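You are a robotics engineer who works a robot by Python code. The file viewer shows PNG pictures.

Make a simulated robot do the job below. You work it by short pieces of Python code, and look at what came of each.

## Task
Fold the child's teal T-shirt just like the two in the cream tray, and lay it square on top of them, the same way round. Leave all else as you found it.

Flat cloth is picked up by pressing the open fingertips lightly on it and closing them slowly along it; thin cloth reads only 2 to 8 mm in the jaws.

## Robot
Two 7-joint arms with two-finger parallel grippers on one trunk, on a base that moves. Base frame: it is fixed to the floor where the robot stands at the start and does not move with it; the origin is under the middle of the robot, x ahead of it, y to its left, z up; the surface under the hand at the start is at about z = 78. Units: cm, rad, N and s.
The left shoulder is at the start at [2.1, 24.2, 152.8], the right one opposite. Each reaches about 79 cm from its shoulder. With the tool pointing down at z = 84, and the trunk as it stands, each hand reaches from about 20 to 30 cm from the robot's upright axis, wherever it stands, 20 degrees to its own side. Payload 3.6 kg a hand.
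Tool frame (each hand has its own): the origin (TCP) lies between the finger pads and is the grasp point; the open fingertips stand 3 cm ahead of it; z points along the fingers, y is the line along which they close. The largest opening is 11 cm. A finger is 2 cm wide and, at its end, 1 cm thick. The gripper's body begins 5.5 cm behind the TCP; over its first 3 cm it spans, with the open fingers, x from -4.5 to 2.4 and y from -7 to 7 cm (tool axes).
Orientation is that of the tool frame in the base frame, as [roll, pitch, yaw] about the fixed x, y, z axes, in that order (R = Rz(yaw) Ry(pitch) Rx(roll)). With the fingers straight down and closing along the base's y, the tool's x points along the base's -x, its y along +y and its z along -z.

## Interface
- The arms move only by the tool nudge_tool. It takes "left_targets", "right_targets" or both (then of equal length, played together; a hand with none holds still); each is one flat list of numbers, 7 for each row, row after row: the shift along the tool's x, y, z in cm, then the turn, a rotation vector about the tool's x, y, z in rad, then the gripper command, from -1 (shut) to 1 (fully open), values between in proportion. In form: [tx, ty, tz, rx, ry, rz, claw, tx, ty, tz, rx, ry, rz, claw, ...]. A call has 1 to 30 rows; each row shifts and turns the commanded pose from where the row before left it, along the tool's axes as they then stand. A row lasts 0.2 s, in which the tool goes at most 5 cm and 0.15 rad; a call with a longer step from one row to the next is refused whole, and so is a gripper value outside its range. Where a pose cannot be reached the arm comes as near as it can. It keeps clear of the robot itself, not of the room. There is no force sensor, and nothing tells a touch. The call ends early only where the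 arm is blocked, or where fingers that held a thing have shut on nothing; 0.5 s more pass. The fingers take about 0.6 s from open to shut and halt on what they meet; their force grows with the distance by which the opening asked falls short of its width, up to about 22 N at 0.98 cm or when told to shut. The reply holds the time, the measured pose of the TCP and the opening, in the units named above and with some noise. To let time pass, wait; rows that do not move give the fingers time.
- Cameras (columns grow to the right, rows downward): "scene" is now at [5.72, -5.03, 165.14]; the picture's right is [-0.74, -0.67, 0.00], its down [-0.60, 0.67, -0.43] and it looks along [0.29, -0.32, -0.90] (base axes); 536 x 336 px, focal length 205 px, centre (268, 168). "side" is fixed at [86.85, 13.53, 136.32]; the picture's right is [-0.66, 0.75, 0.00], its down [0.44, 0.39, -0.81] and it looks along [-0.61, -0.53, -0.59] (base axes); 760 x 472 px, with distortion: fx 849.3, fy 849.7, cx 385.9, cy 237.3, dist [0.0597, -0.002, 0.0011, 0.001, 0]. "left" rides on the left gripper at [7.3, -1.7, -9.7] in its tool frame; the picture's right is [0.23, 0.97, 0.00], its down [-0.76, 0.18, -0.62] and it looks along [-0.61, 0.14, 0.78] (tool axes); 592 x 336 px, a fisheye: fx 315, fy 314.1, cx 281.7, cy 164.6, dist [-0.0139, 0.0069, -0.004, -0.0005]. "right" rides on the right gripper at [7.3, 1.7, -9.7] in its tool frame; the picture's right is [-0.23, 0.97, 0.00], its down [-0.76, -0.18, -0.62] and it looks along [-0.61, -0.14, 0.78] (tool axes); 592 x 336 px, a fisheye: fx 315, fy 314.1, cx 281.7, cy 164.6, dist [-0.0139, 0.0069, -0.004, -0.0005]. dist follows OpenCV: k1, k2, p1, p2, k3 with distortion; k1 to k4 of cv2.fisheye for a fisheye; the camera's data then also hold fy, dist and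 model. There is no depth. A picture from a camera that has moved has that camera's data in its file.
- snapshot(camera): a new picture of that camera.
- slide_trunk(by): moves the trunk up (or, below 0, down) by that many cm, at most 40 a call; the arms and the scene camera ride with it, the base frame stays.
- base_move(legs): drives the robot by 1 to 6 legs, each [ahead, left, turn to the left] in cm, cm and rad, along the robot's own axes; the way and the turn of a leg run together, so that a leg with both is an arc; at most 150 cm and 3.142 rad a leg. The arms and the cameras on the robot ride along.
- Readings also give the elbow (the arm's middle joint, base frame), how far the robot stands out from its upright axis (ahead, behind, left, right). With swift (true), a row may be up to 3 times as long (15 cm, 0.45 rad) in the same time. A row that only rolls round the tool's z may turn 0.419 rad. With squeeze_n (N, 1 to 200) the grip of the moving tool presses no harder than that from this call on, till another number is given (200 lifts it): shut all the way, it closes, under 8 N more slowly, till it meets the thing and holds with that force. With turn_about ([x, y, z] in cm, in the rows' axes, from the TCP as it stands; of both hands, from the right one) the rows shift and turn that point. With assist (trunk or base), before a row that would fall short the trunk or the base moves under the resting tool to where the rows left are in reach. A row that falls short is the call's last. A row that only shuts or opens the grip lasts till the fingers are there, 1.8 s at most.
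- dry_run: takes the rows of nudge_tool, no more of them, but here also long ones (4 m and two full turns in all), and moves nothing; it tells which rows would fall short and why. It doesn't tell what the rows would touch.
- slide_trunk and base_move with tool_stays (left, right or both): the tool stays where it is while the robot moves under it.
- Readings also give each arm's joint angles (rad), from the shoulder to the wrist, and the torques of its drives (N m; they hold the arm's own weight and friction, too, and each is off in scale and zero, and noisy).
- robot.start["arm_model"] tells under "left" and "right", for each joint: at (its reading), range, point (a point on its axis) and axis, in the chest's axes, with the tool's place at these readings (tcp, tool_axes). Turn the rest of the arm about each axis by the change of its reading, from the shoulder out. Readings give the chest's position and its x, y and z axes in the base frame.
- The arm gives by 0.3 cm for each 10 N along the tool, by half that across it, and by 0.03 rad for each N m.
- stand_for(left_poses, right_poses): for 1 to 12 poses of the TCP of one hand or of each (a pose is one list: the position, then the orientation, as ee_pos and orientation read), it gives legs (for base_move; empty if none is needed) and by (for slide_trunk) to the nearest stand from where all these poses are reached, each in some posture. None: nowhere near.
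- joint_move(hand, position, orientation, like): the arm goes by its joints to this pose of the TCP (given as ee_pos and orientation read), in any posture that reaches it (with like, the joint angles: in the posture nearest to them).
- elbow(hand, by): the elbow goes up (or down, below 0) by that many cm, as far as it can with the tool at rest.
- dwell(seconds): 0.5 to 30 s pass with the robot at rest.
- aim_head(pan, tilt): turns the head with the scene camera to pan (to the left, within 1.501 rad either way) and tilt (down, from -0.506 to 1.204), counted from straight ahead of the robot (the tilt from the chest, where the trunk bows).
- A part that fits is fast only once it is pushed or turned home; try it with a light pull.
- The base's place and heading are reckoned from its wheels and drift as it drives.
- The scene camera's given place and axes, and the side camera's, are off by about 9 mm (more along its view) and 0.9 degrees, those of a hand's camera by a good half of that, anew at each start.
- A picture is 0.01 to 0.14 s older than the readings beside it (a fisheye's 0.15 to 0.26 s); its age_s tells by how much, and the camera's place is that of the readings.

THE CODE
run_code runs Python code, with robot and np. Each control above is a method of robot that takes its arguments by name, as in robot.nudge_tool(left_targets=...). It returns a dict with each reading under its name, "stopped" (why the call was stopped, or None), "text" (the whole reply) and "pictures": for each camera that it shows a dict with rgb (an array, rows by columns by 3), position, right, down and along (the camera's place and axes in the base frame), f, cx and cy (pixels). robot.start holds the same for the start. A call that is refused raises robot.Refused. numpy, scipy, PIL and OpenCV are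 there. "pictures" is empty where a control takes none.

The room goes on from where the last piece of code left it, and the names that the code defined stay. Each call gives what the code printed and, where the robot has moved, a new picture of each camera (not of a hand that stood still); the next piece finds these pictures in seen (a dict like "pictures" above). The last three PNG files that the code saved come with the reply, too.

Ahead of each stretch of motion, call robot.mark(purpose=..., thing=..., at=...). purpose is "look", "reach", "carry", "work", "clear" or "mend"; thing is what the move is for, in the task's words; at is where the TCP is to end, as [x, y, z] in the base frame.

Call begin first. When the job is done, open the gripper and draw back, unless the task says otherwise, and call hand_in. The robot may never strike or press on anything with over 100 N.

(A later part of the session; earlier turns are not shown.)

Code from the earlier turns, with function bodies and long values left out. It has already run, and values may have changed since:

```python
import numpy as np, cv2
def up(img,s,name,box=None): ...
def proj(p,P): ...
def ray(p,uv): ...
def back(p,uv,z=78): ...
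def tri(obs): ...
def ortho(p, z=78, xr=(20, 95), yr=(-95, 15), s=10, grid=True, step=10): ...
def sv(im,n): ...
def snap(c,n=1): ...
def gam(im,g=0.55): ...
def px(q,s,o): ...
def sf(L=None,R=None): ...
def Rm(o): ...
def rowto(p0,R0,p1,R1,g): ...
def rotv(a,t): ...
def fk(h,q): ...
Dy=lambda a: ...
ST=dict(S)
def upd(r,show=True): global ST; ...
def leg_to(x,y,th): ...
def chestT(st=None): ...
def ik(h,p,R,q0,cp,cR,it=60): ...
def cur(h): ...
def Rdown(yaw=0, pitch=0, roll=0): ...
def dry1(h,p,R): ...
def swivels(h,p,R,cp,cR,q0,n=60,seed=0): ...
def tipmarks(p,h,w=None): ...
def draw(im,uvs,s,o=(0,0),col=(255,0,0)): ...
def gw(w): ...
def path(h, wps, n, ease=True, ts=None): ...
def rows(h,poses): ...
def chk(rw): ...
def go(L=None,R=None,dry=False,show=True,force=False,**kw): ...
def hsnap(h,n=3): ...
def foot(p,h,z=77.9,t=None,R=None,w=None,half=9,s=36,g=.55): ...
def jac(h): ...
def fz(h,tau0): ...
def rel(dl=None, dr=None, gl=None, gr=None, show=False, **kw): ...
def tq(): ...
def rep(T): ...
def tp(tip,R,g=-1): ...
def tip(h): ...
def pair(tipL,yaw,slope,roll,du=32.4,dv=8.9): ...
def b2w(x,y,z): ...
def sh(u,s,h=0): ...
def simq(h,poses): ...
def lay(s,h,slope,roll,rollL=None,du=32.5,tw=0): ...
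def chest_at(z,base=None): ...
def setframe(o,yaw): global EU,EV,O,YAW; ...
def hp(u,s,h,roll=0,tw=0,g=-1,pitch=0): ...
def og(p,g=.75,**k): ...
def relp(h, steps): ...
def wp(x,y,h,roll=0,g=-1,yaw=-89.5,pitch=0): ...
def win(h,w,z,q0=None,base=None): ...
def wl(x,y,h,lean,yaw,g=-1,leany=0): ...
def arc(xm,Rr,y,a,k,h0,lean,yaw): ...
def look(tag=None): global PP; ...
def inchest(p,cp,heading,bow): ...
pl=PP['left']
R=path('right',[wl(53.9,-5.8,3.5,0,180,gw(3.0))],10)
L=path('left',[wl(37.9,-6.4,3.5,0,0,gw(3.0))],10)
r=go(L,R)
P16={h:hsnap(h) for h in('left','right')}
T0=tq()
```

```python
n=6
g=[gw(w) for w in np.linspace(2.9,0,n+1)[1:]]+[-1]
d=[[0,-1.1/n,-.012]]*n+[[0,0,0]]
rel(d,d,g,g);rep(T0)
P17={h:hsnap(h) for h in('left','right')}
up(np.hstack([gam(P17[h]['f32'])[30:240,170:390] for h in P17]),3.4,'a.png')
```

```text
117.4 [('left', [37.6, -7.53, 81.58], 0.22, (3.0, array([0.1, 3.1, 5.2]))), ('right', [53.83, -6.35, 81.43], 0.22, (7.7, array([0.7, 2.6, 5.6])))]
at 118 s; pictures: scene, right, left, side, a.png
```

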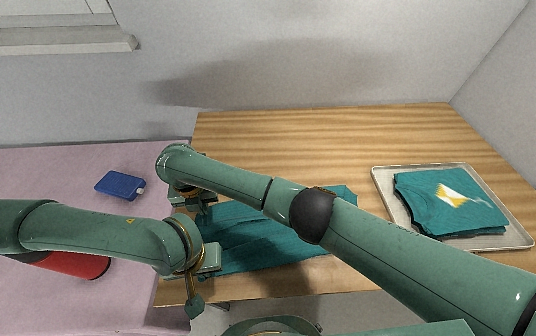

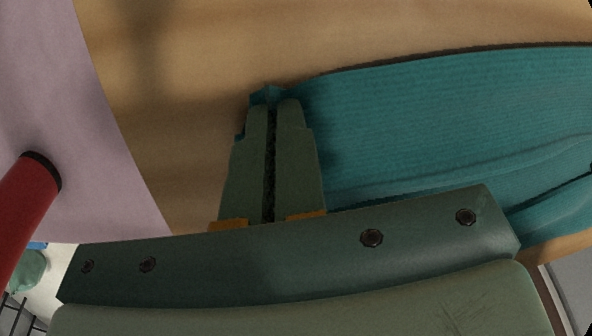

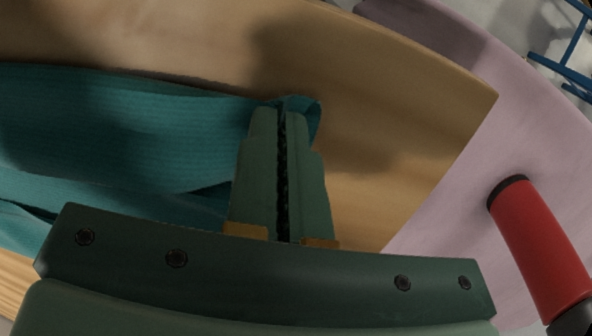

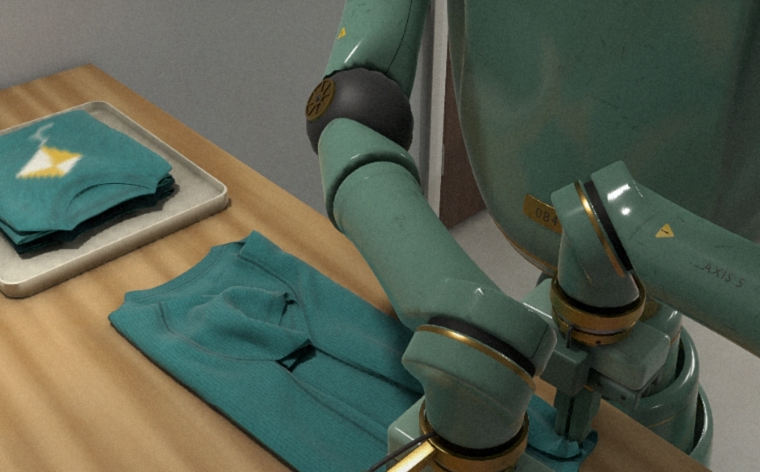

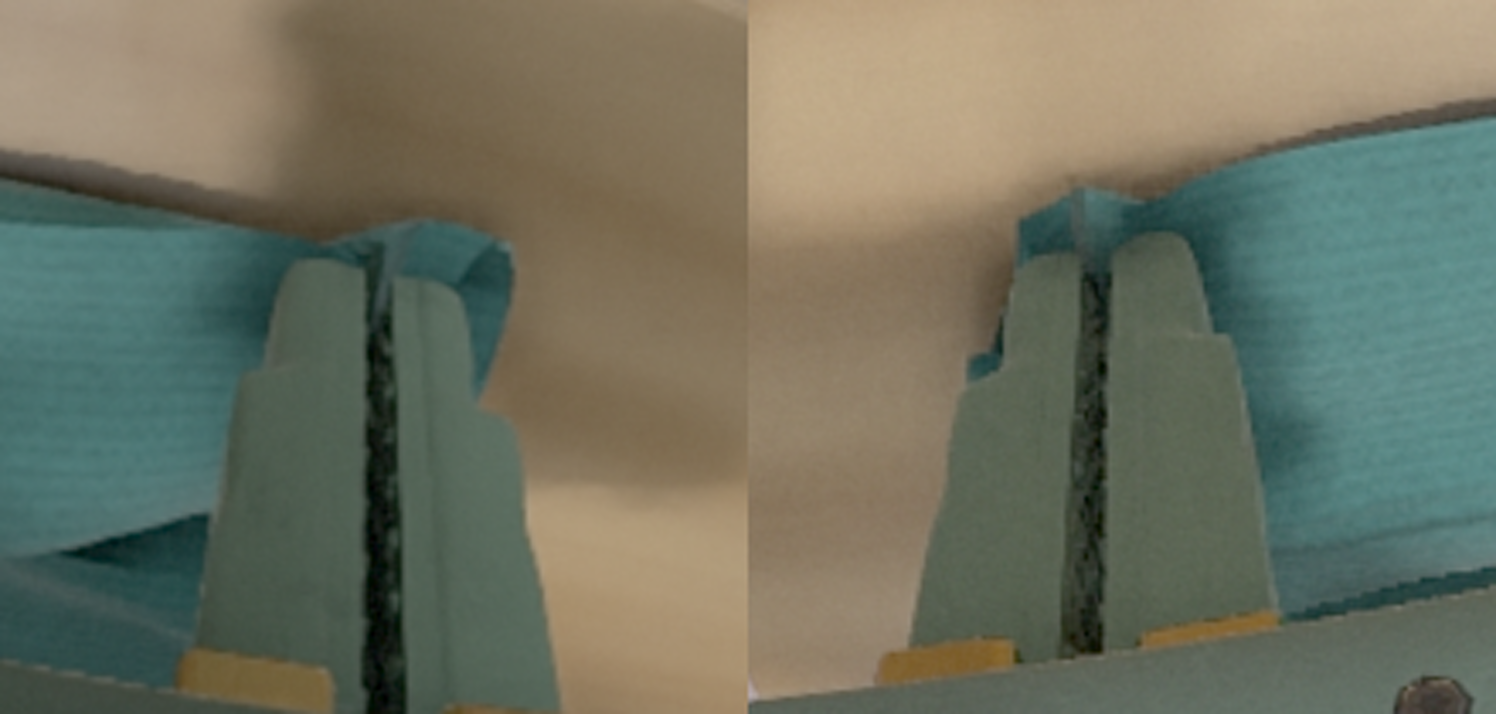

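```python
robot.mark(purpose='work',thing="teal T-shirt: fold it in half, hem to collar",at=[54.5,-50,83])
def both(seq,n,ts=None,g=-1):
    # seq: (dy, h, lean toward +y, dx)
    L=path('left',[wl(37.6+dx,-7.5+dy,h,0,0,g,leany=l) for dy,h,l,dx in seq],n,ts=ts)
    R=path('right',[wl(53.9+dx,-6.5+dy,h,0,180,g,leany=l) for dy,h,l,dx in seq],n,ts=ts)
    return L,R
L,R=both([(-1.2,3.5,0,0),(-4.5,9,0,0),(-11,14,0,.2)],13,ts=[1,2.3,4])
r=go(L,R)
if r:
    look();up(gam(PP['side']['f32'],.7),2.4,'a.png',(90,150,680,472))
```

```text
DRY {'left_targets': (np.float64(1.96), np.float64(0.001)), 'right_targets': (np.float64(1.95), np.float64(0.003))} left hand would fall short: row 7, 8, 9, 10, 11, 12, 13 (row 7: the arm would meet the robot's body; short by 1.1 cm and 0.0 rad; the last pose is in reach with the trunk moved by 20.0 cm; with assist the robot looks for a place from which the rows are in reach)
at 118 s; pictures: scene, side
```

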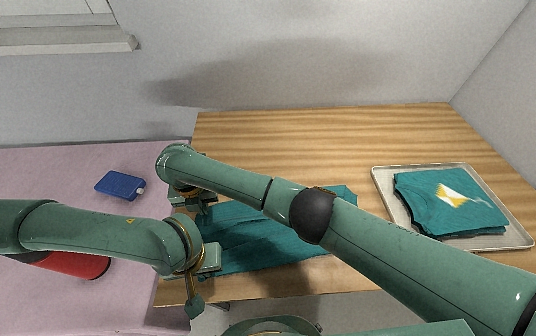

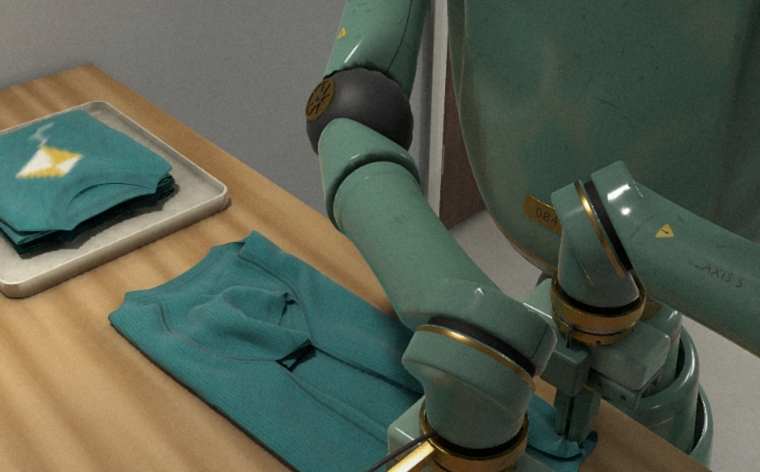

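```python
def both(seq,n,ts=None,g=-1,yl=0):
    L=path('left',[wl(37.6+dx,-7.5+dy,h,0,yl,g,leany=l) for dy,h,l,dx in seq],n,ts=ts)
    R=path('right',[wl(53.9+dx,-6.5+dy,h,0,180,g,leany=l) for dy,h,l,dx in seq],n,ts=ts)
    return L,R
L,R=both([(-1.5,2.6,0,0.2),(-7,4.8,0,.8)],9,ts=[1,2.6])
r=go(L,R)
if r and not r['stopped']:
    r=upd(robot.slide_trunk(by=9.5));print([l for l in r['text'].split('\n') if 'reach' in l or 'short' in l])
    look();up(gam(PP['side']['f32'],.7),2.4,'a.png',(90,150,680,472))
```

```text
t 119.8 stopped None
  left [38.42, -14.55, 85.65] [-3.141, 0.0, -3.14] w 0.22 q [1.433, 0.41, -1.791, 2.262, 1.709, -1.801, 2.525] elb [46.79, 12.92, 108.2]
  right [54.7, -13.67, 85.68] [3.131, -0.002, 0.0] w 0.22 q [1.066, -0.138, -1.117, 1.302, 1.606, -2.307, -1.183] elb [40.21, -38.09, 99.68]
  base [9.07, -18.96, -0.055] chest [14.57, -19.12, 117.71] [0.9857, -0.0616, -0.1567] out [56.0, 31.0, 41.0, 30.0] trunk [-29.0, 47.3]
t 121.6 stopped None
  left [38.52, -14.52, 95.07] [-3.142, -0.002, 3.141] w 0.22 q [1.644, 0.335, -2.04, 2.18, 1.684, -1.412, 2.367] elb [46.0, 10.97, 125.5]
  right [54.73, -13.68, 95.05] [3.134, 0.002, 0.001] w 0.22 q [1.143, -0.122, -1.269, 1.168, 1.656, -2.066, -1.33] elb [39.81, -38.4, 112.89]
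  base [9.07, -18.96, -0.055] chest [11.94, -18.97, 127.19] [0.9946, -0.0621, -0.0829] out [56.0, 31.0, 39.0, 30.0] trunk [-38.5, 37.8]
[]
at 122 s; pictures: scene, right, left, side, a.png
```

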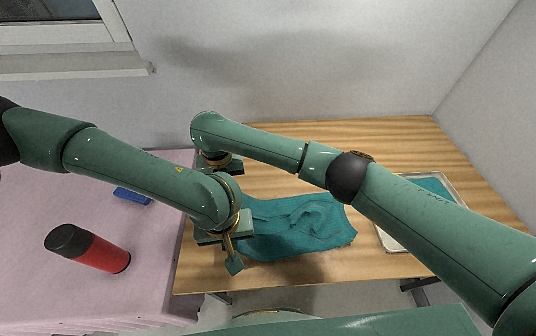

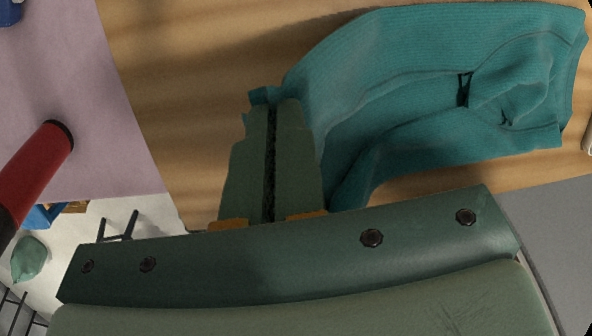

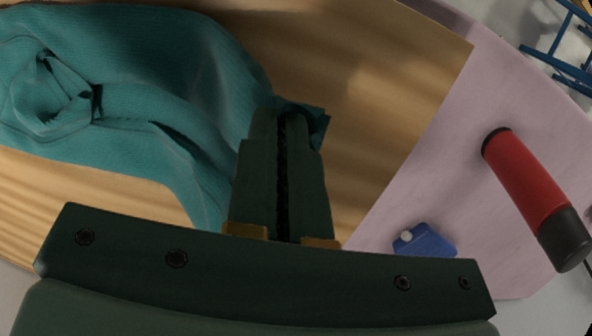

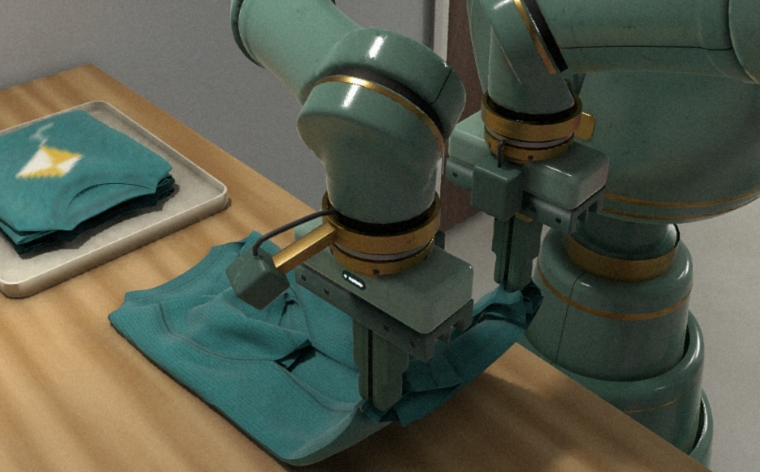

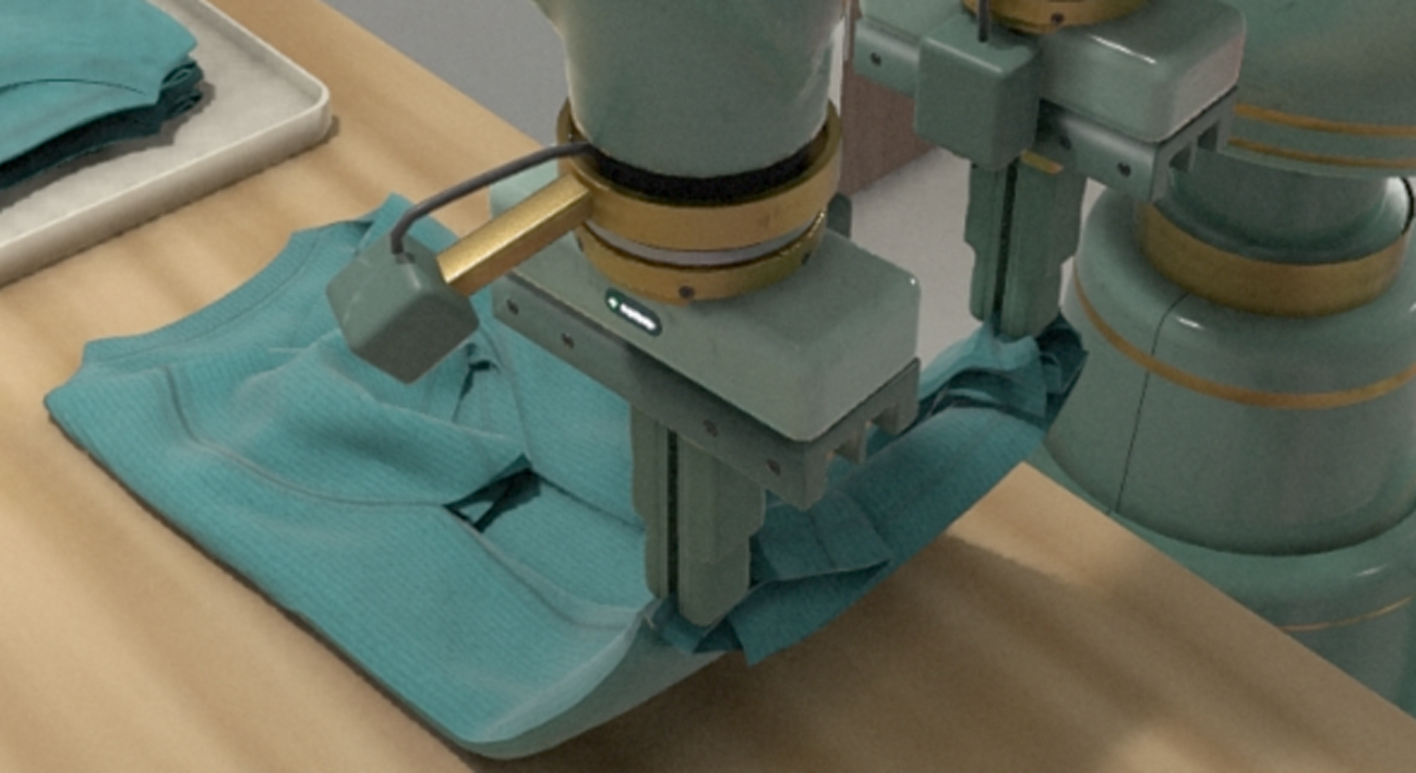

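```python
bx,by,bt=ST['robot x, y, heading']
r=upd(robot.base_move(legs=[leg_to(bx-.3,by-25,bt)]))
look();up(gam(PP['side']['f32'],.7),2.4,'a.png',(40,100,630,472))
sv(np.hstack([og(PP[c],z=78.3,xr=(30,66),yr=(-60,-20),s=18,step=5) for c in('left','right')]),'b.png')
```

```text
t 124.3 stopped None
  left [38.1, -39.39, 95.11] [-3.138, -0.004, -3.14] w 0.22 q [1.642, 0.339, -2.039, 2.182, 1.682, -1.408, 2.363] elb [45.61, -13.7, 125.5]
  right [54.37, -38.46, 95.13] [3.134, 0.0, 0.003] w 0.22 q [1.145, -0.122, -1.267, 1.164, 1.656, -2.066, -1.332] elb [39.5, -63.1, 112.9]
  base [8.65, -43.9, -0.058] chest [11.51, -43.86, 127.21] [0.9948, -0.0595, -0.0822] out [56.0, 31.0, 39.0, 30.0] trunk [-38.6, 37.7]
at 125 s; pictures: scene, right, left, side, a.png, b.png
```

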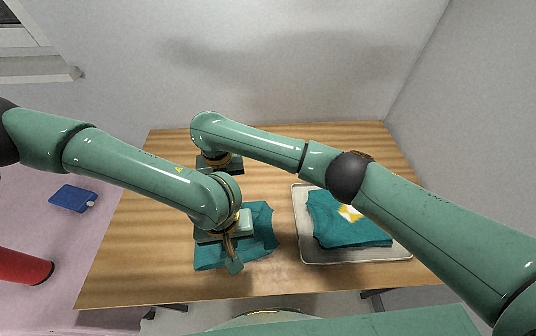

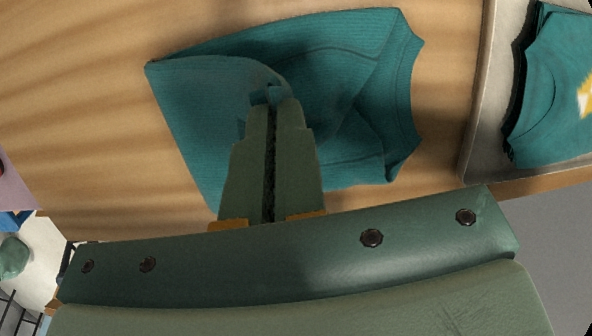

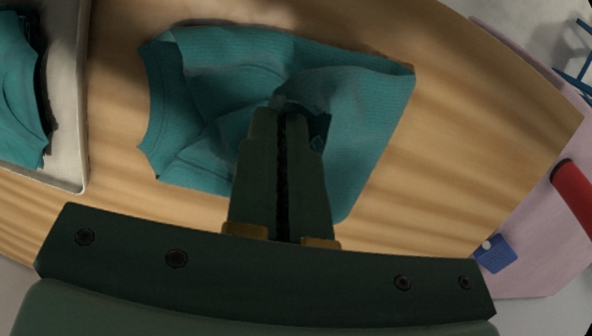

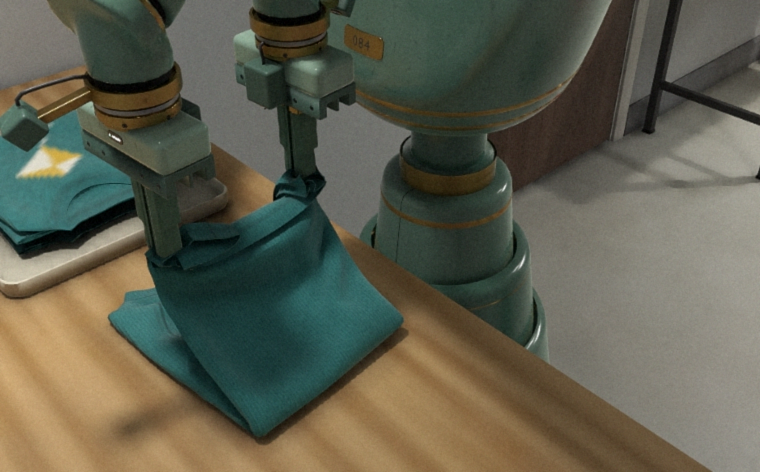

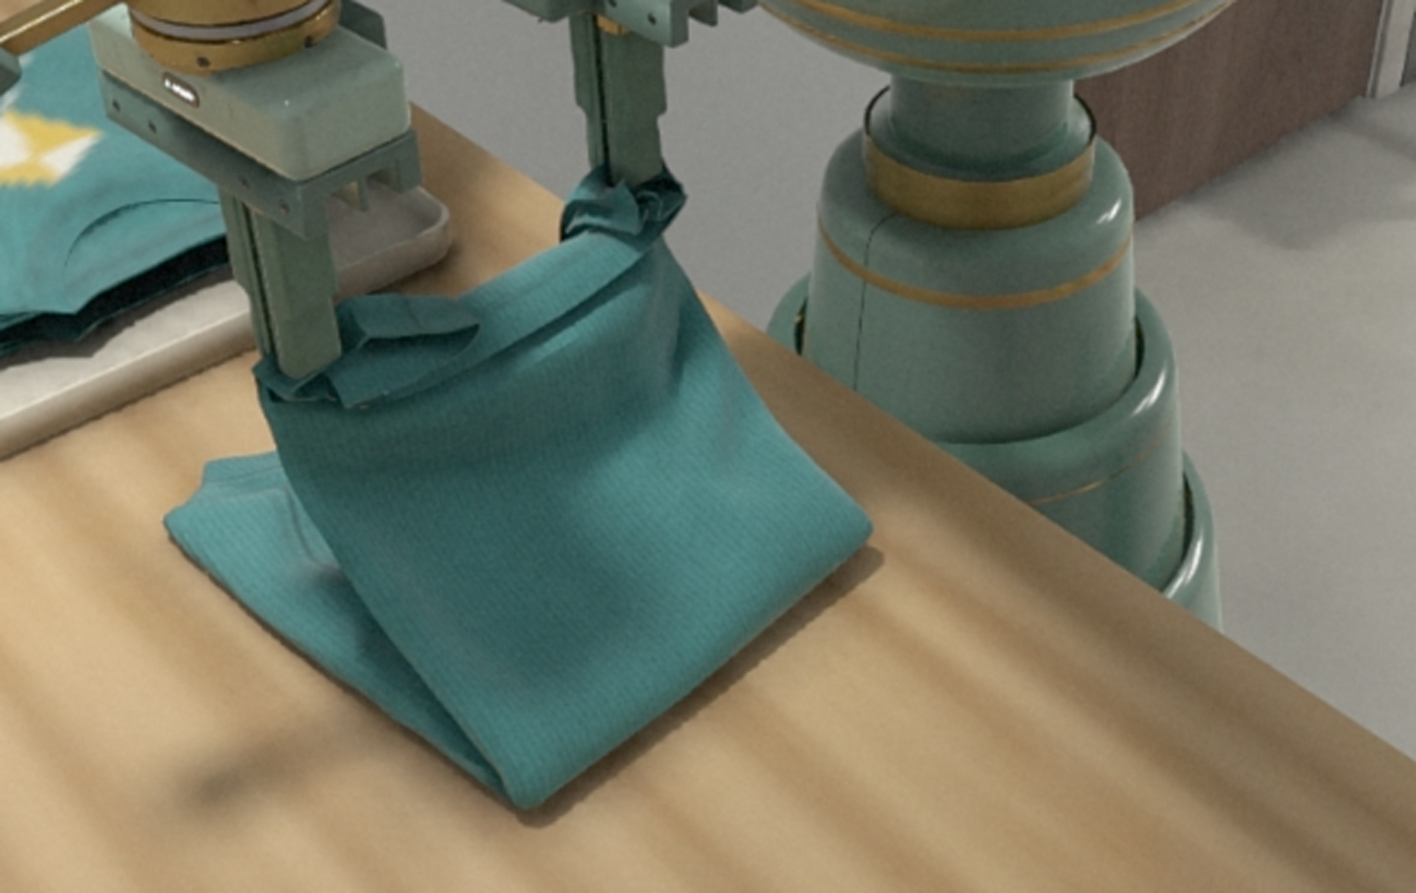

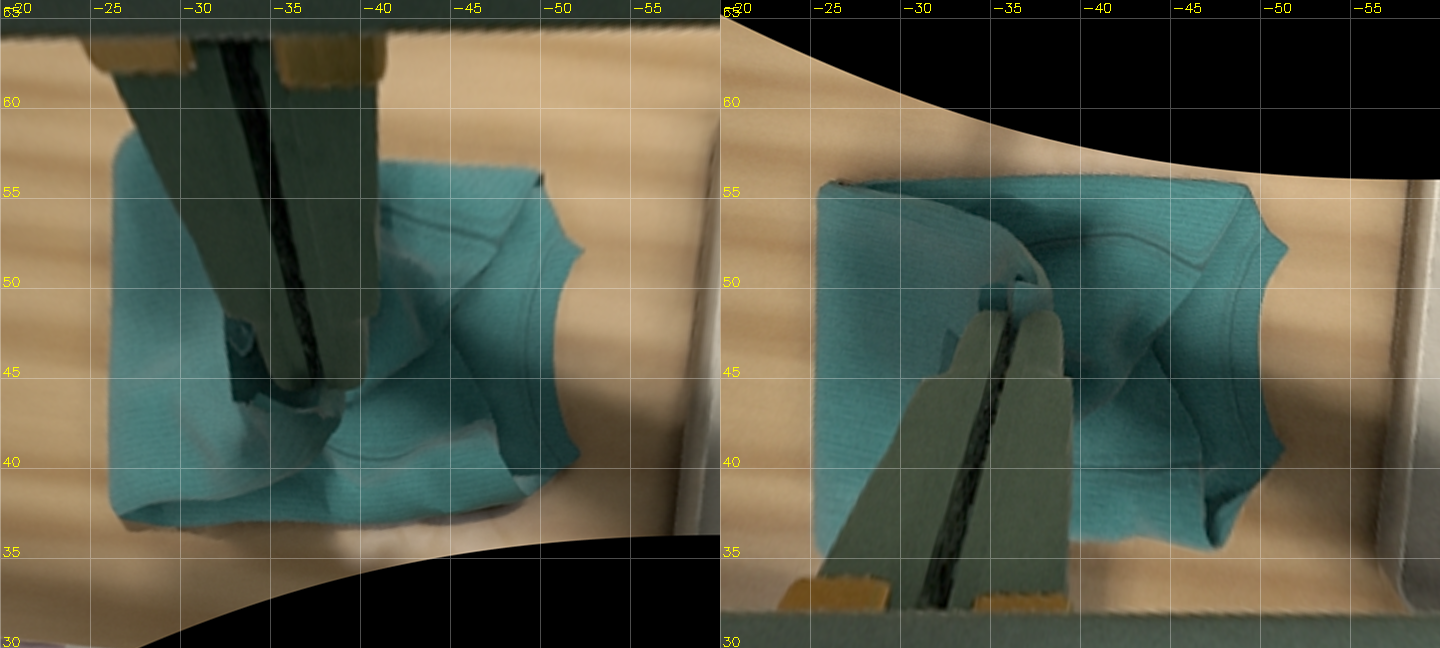

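```python
L=path('left',[wl(38.4,-44.5,9.5,0,0,leany=12),wl(38.5,-47.4,5,0,0,leany=24),wl(38.5,-47.8,2.6,0,0,leany=28)],13,ts=[1,2,2.7])
R=path('right',[wl(54.6,-43.7,9.5,0,180,leany=12),wl(54.7,-46.7,5,0,180,leany=24),wl(54.7,-47.1,2.3,0,180,leany=28)],13,ts=[1,2,2.7])
r=go(L,R)
if r:
    look();up(gam(PP['side']['f32'],.7),3.4,'a.png',(60,170,460,472))
    sv(np.hstack([og(PP[c],z=79.2,xr=(30,62),yr=(-57,-23),s=20,step=5) for c in('left','right')]),'b.png')
    sv(np.hstack([og(PP[c],z=79.2,xr=(30,62),yr=(-57,-23),s=20,step=5) for c in('scene','side')]),'c.png')
```

```text
t 127.9 stopped None
  left [38.49, -49.22, 83.26] [2.656, 0.005, -3.14] w 0.22 q [1.241, -0.295, -2.093, 1.227, 1.99, -1.904, 2.349] elb [40.2, -32.8, 114.18]
  right [54.75, -48.46, 82.95] [-2.653, -0.002, 0.002] w 0.22 q [0.752, 0.257, -1.004, 1.265, 1.477, -1.408, -2.11] elb [32.01, -74.81, 104.0]
  base [8.65, -43.9, -0.058] chest [11.49, -43.81, 127.32] [0.9949, -0.0593, -0.0815] out [57.0, 31.0, 31.0, 38.0] trunk [-38.6, 37.7]
at 128 s; pictures: scene, right, left, side, a.png, b.png, c.png
```

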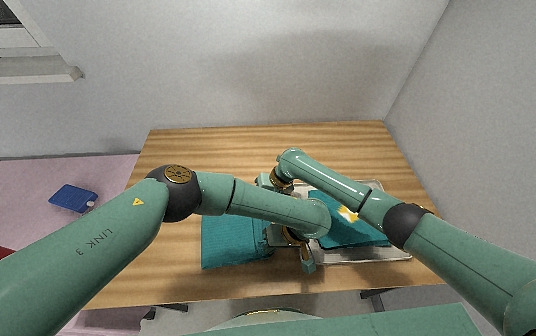

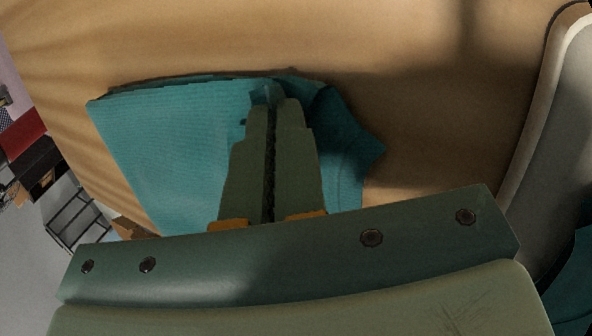

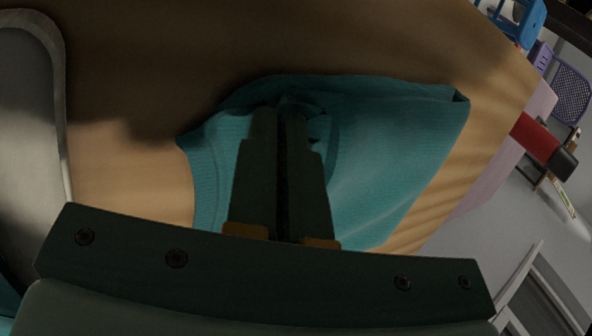

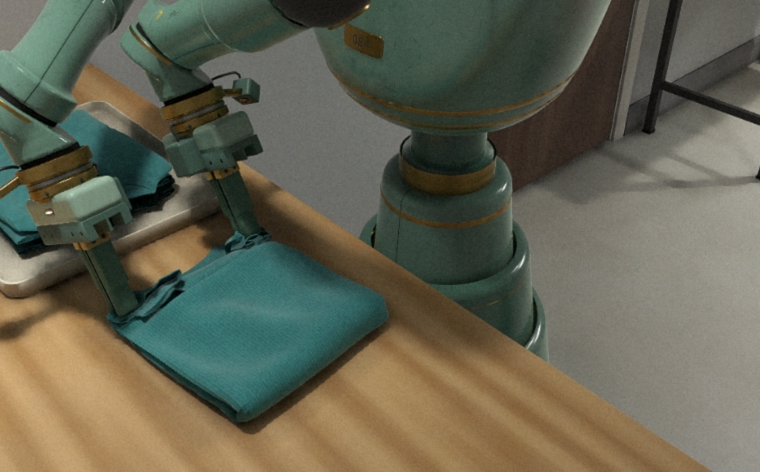

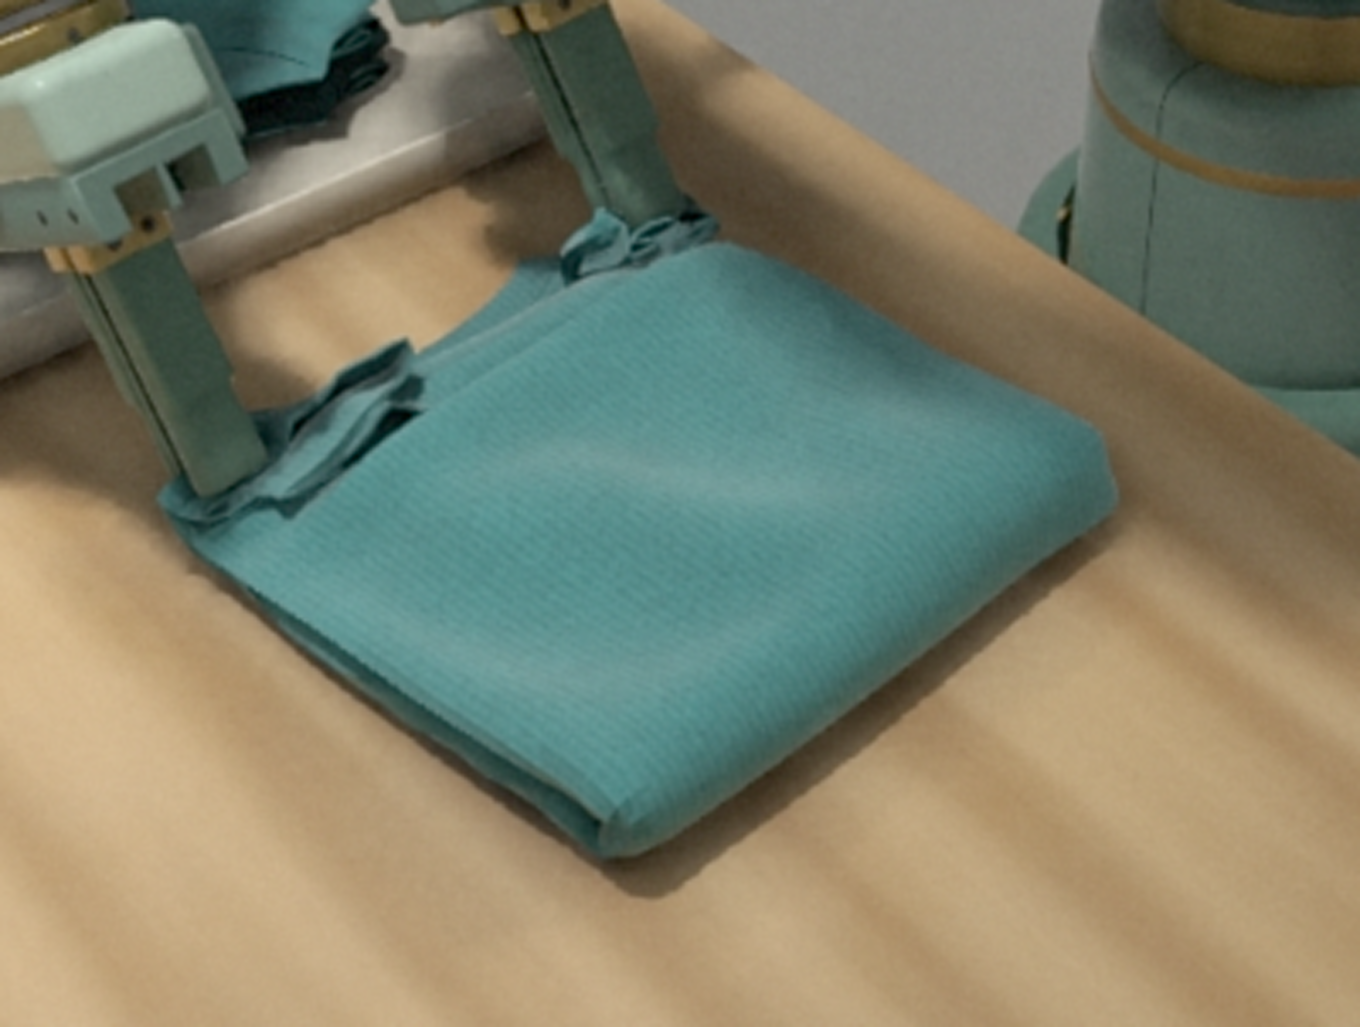

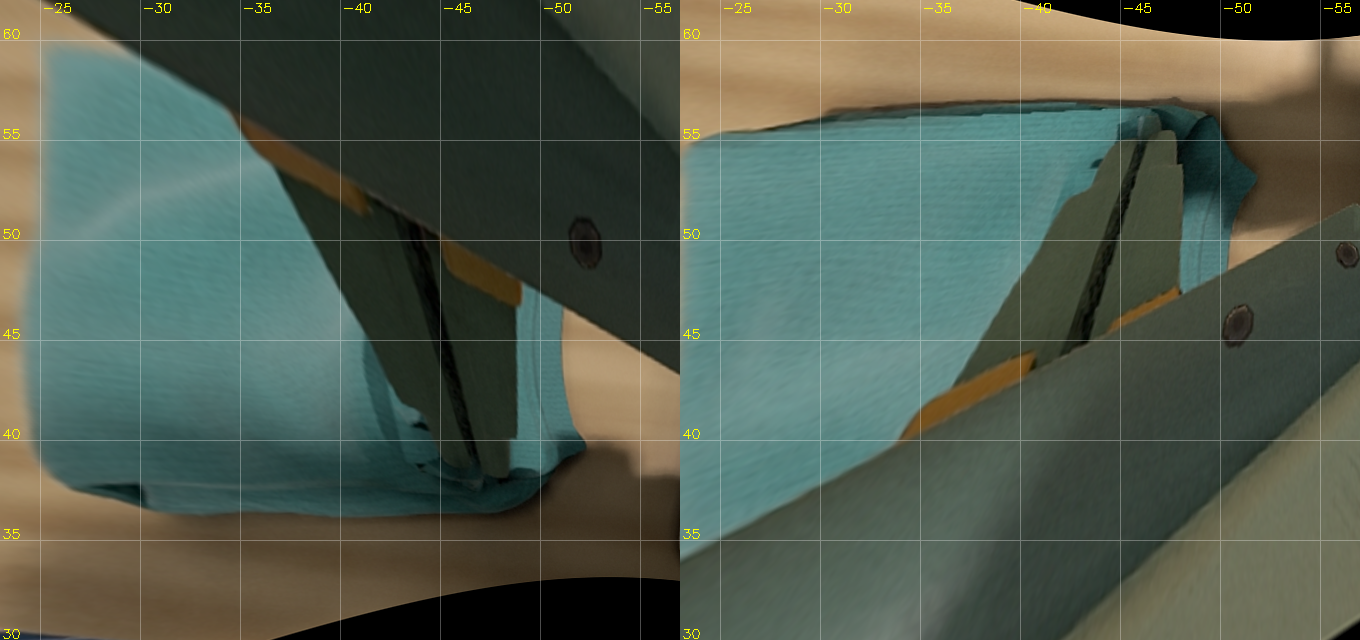

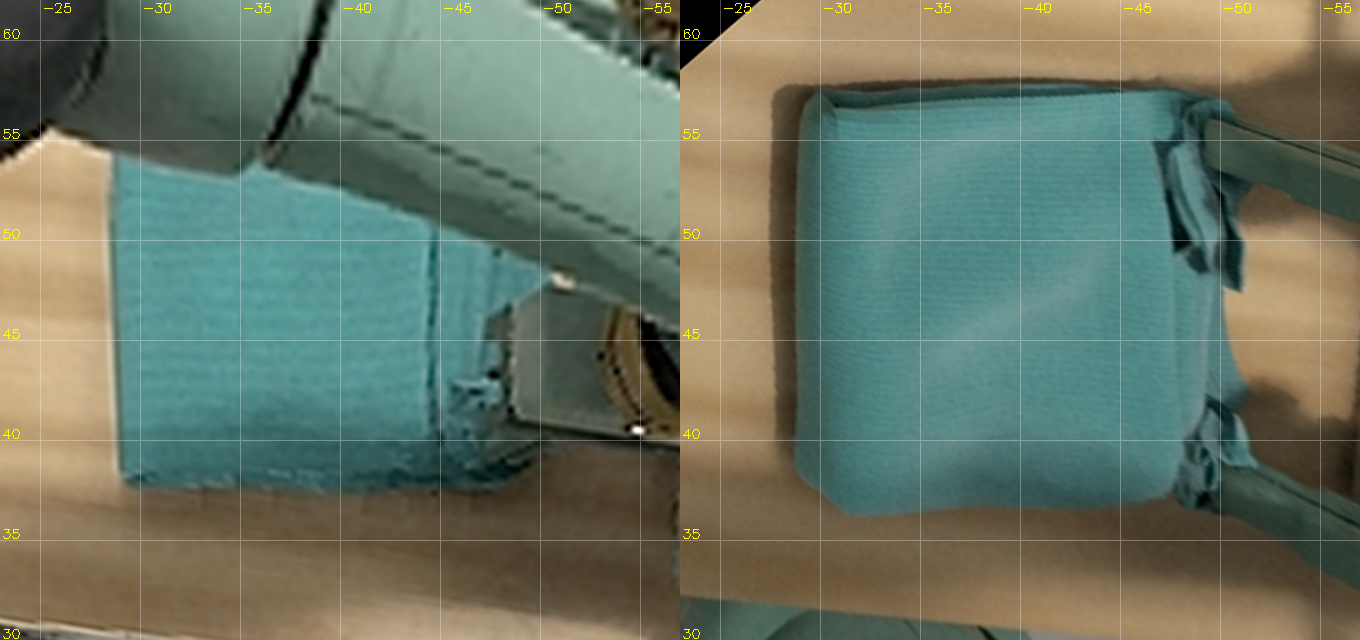

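```python
robot.mark(purpose='clear',thing="teal T-shirt: let the hem go",at=[54.5,-50,88])
L=path('left',[wl(38.5,-48.6,2.7,0,0,gw(2.2),leany=28),wl(38.5,-50.5,4.2,0,0,gw(2.4),leany=18),wl(38.8,-49,7.5,0,0,gw(2.6),leany=0)],12,ts=[1,2,3.2])
R=path('right',[wl(54.7,-47.9,2.4,0,180,gw(2.2),leany=28),wl(54.7,-49.8,4.0,0,180,gw(2.4),leany=18),wl(54.7,-48.5,7.5,0,180,gw(2.6),leany=0)],12,ts=[1,2,3.2])
r=go(L,R)
if r:
    look();up(gam(PP['side']['f32'],.7),4,'a.png',(80,200,420,450))
    sv(np.hstack([og(PP[c],z=79.2,xr=(30,62),yr=(-57,-23),s=20,step=5,g=.55) for c in('left','right')]),'b.png')
```

```text
t 131.4 stopped None
  left [38.84, -48.99, 88.51] [3.142, -0.005, 3.14] w 2.67 q [1.262, 0.098, -1.834, 1.772, 1.618, -1.642, 2.321] elb [43.51, -21.3, 114.41]
  right [54.66, -48.53, 88.5] [3.14, -0.002, -0.004] w 2.7 q [0.991, 0.152, -1.234, 1.335, 1.518, -1.948, -1.503] elb [37.11, -71.5, 108.6]
  base [8.65, -43.89, -0.058] chest [11.51, -43.83, 127.21] [0.9949, -0.0593, -0.0822] out [57.0, 31.0, 31.0, 34.0] trunk [-38.6, 37.7]
at 131 s; pictures: scene, right, left, side, a.png, b.png
```

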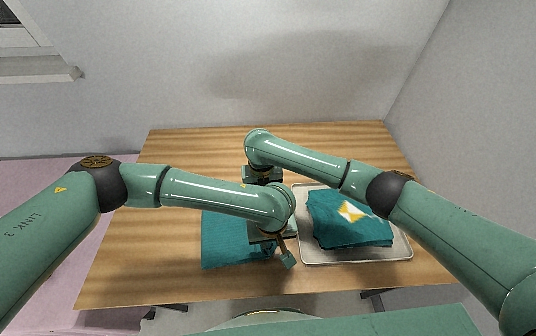

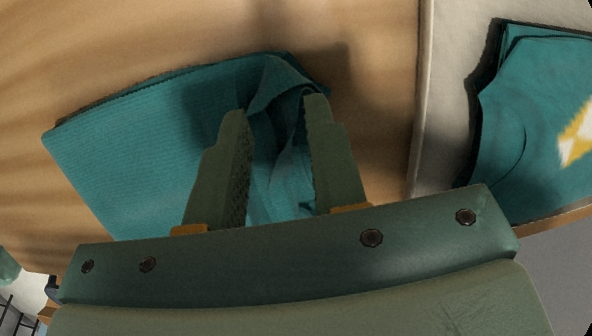

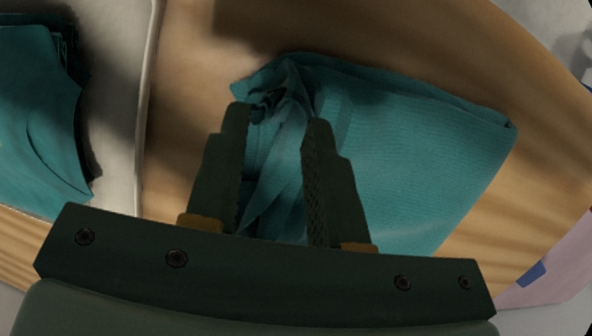

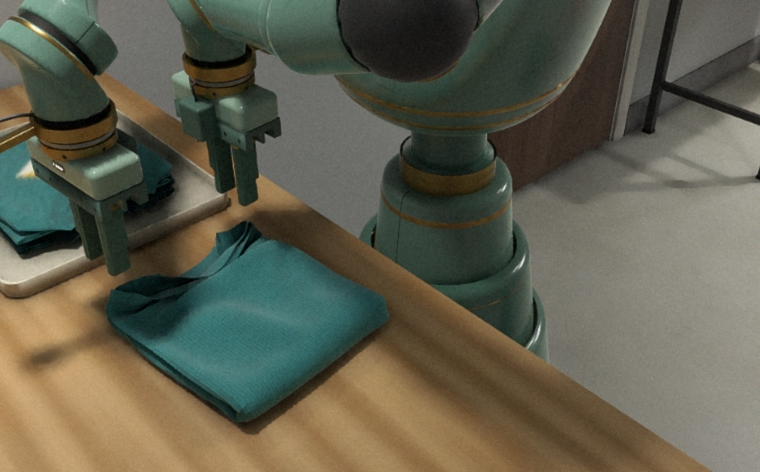

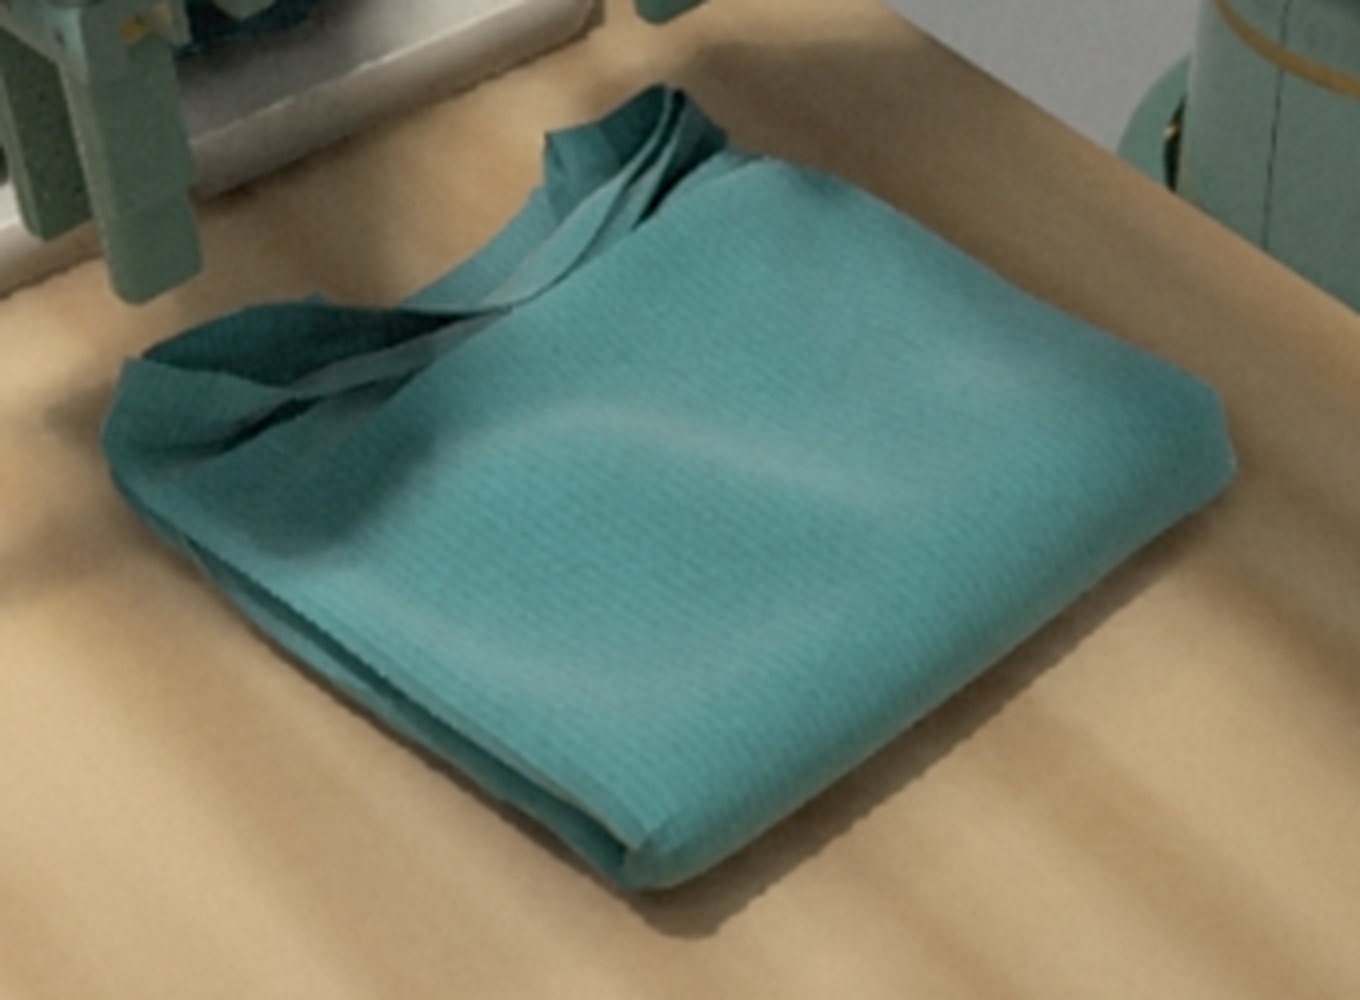

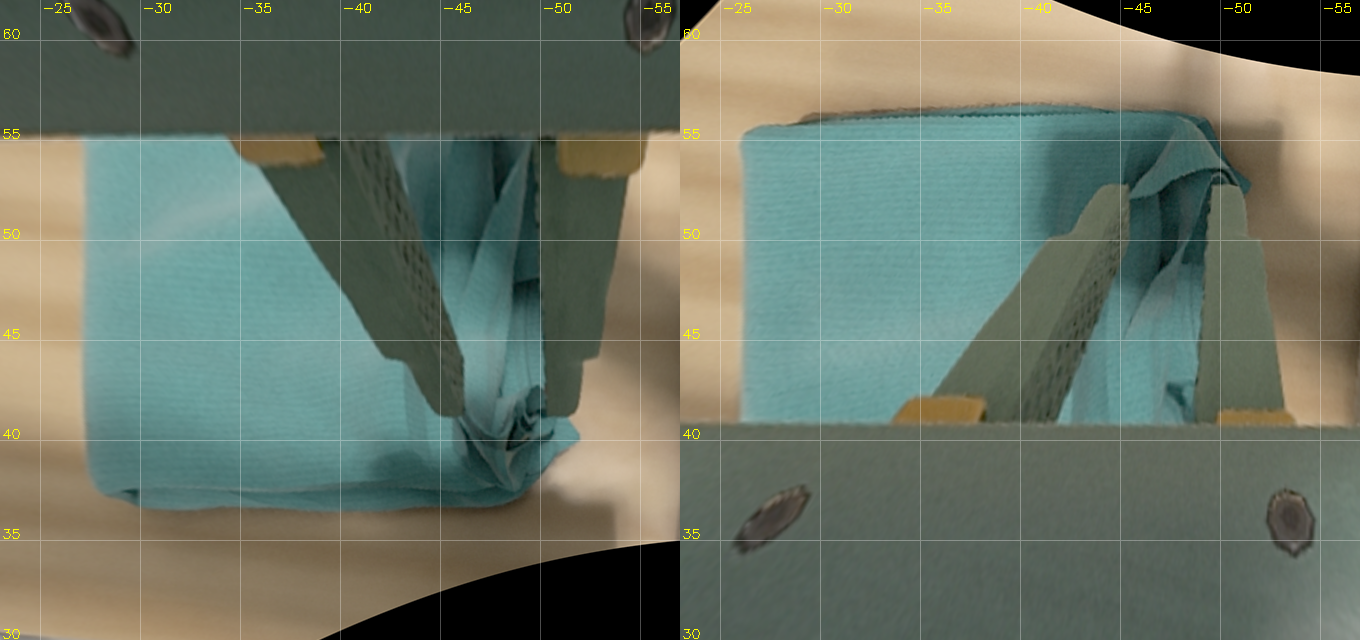

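```python
robot.mark(purpose='work',thing="teal T-shirt: sweep the hem's edge flat",at=[53,-52,86])
g=gw(1.5)
L=path('left',[wl(39.8,-42.2,4.6,0,0,g),wl(39.8,-42.8,2.3,0,0,g),wl(39.8,-47,2.05,0,0,g),wl(39.8,-50.5,1.5,0,0,g),wl(39.8,-52.5,2.0,0,0,g),wl(39.3,-52.5,7,0,0,g)],20,ts=[1.3,2,3,3.9,4.4,5.4])
R=path('right',[wl(53.2,-41.6,4.6,0,180,g),wl(53.2,-42.2,2.3,0,180,g),wl(53.2,-46.4,2.0,0,180,g),wl(53.2,-49.9,1.4,0,180,g),wl(53.2,-52,2.0,0,180,g),wl(54,-52,7,0,180,g)],20,ts=[1.3,2,3,3.9,4.4,5.4])
r=go(L,R)
if r:
    look();up(gam(PP['side']['f32'],.7),4,'a.png',(80,200,420,450))
    sv(np.hstack([og(PP[c],z=79.2,xr=(30,62),yr=(-57,-23),s=20,step=5,g=.55) for c in('left','right')]),'b.png')
```

```text
t 135.9 stopped None
  left [39.31, -52.49, 88.01] [-3.14, 0.002, -3.141] w 1.38 q [1.232, -0.007, -1.812, 1.632, 1.621, -1.653, 2.292] elb [42.79, -24.49, 113.71]
  right [54.05, -51.97, 87.98] [3.14, 0.007, 0.004] w 1.5 q [0.977, 0.255, -1.243, 1.419, 1.541, -1.93, -1.531] elb [36.39, -74.7, 108.52]
  base [8.65, -43.9, -0.058] chest [11.51, -43.82, 127.21] [0.9948, -0.0593, -0.0822] out [56.0, 31.0, 30.0, 37.0] trunk [-38.6, 37.7]
at 136 s; pictures: scene, right, left, side, a.png, b.png
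```

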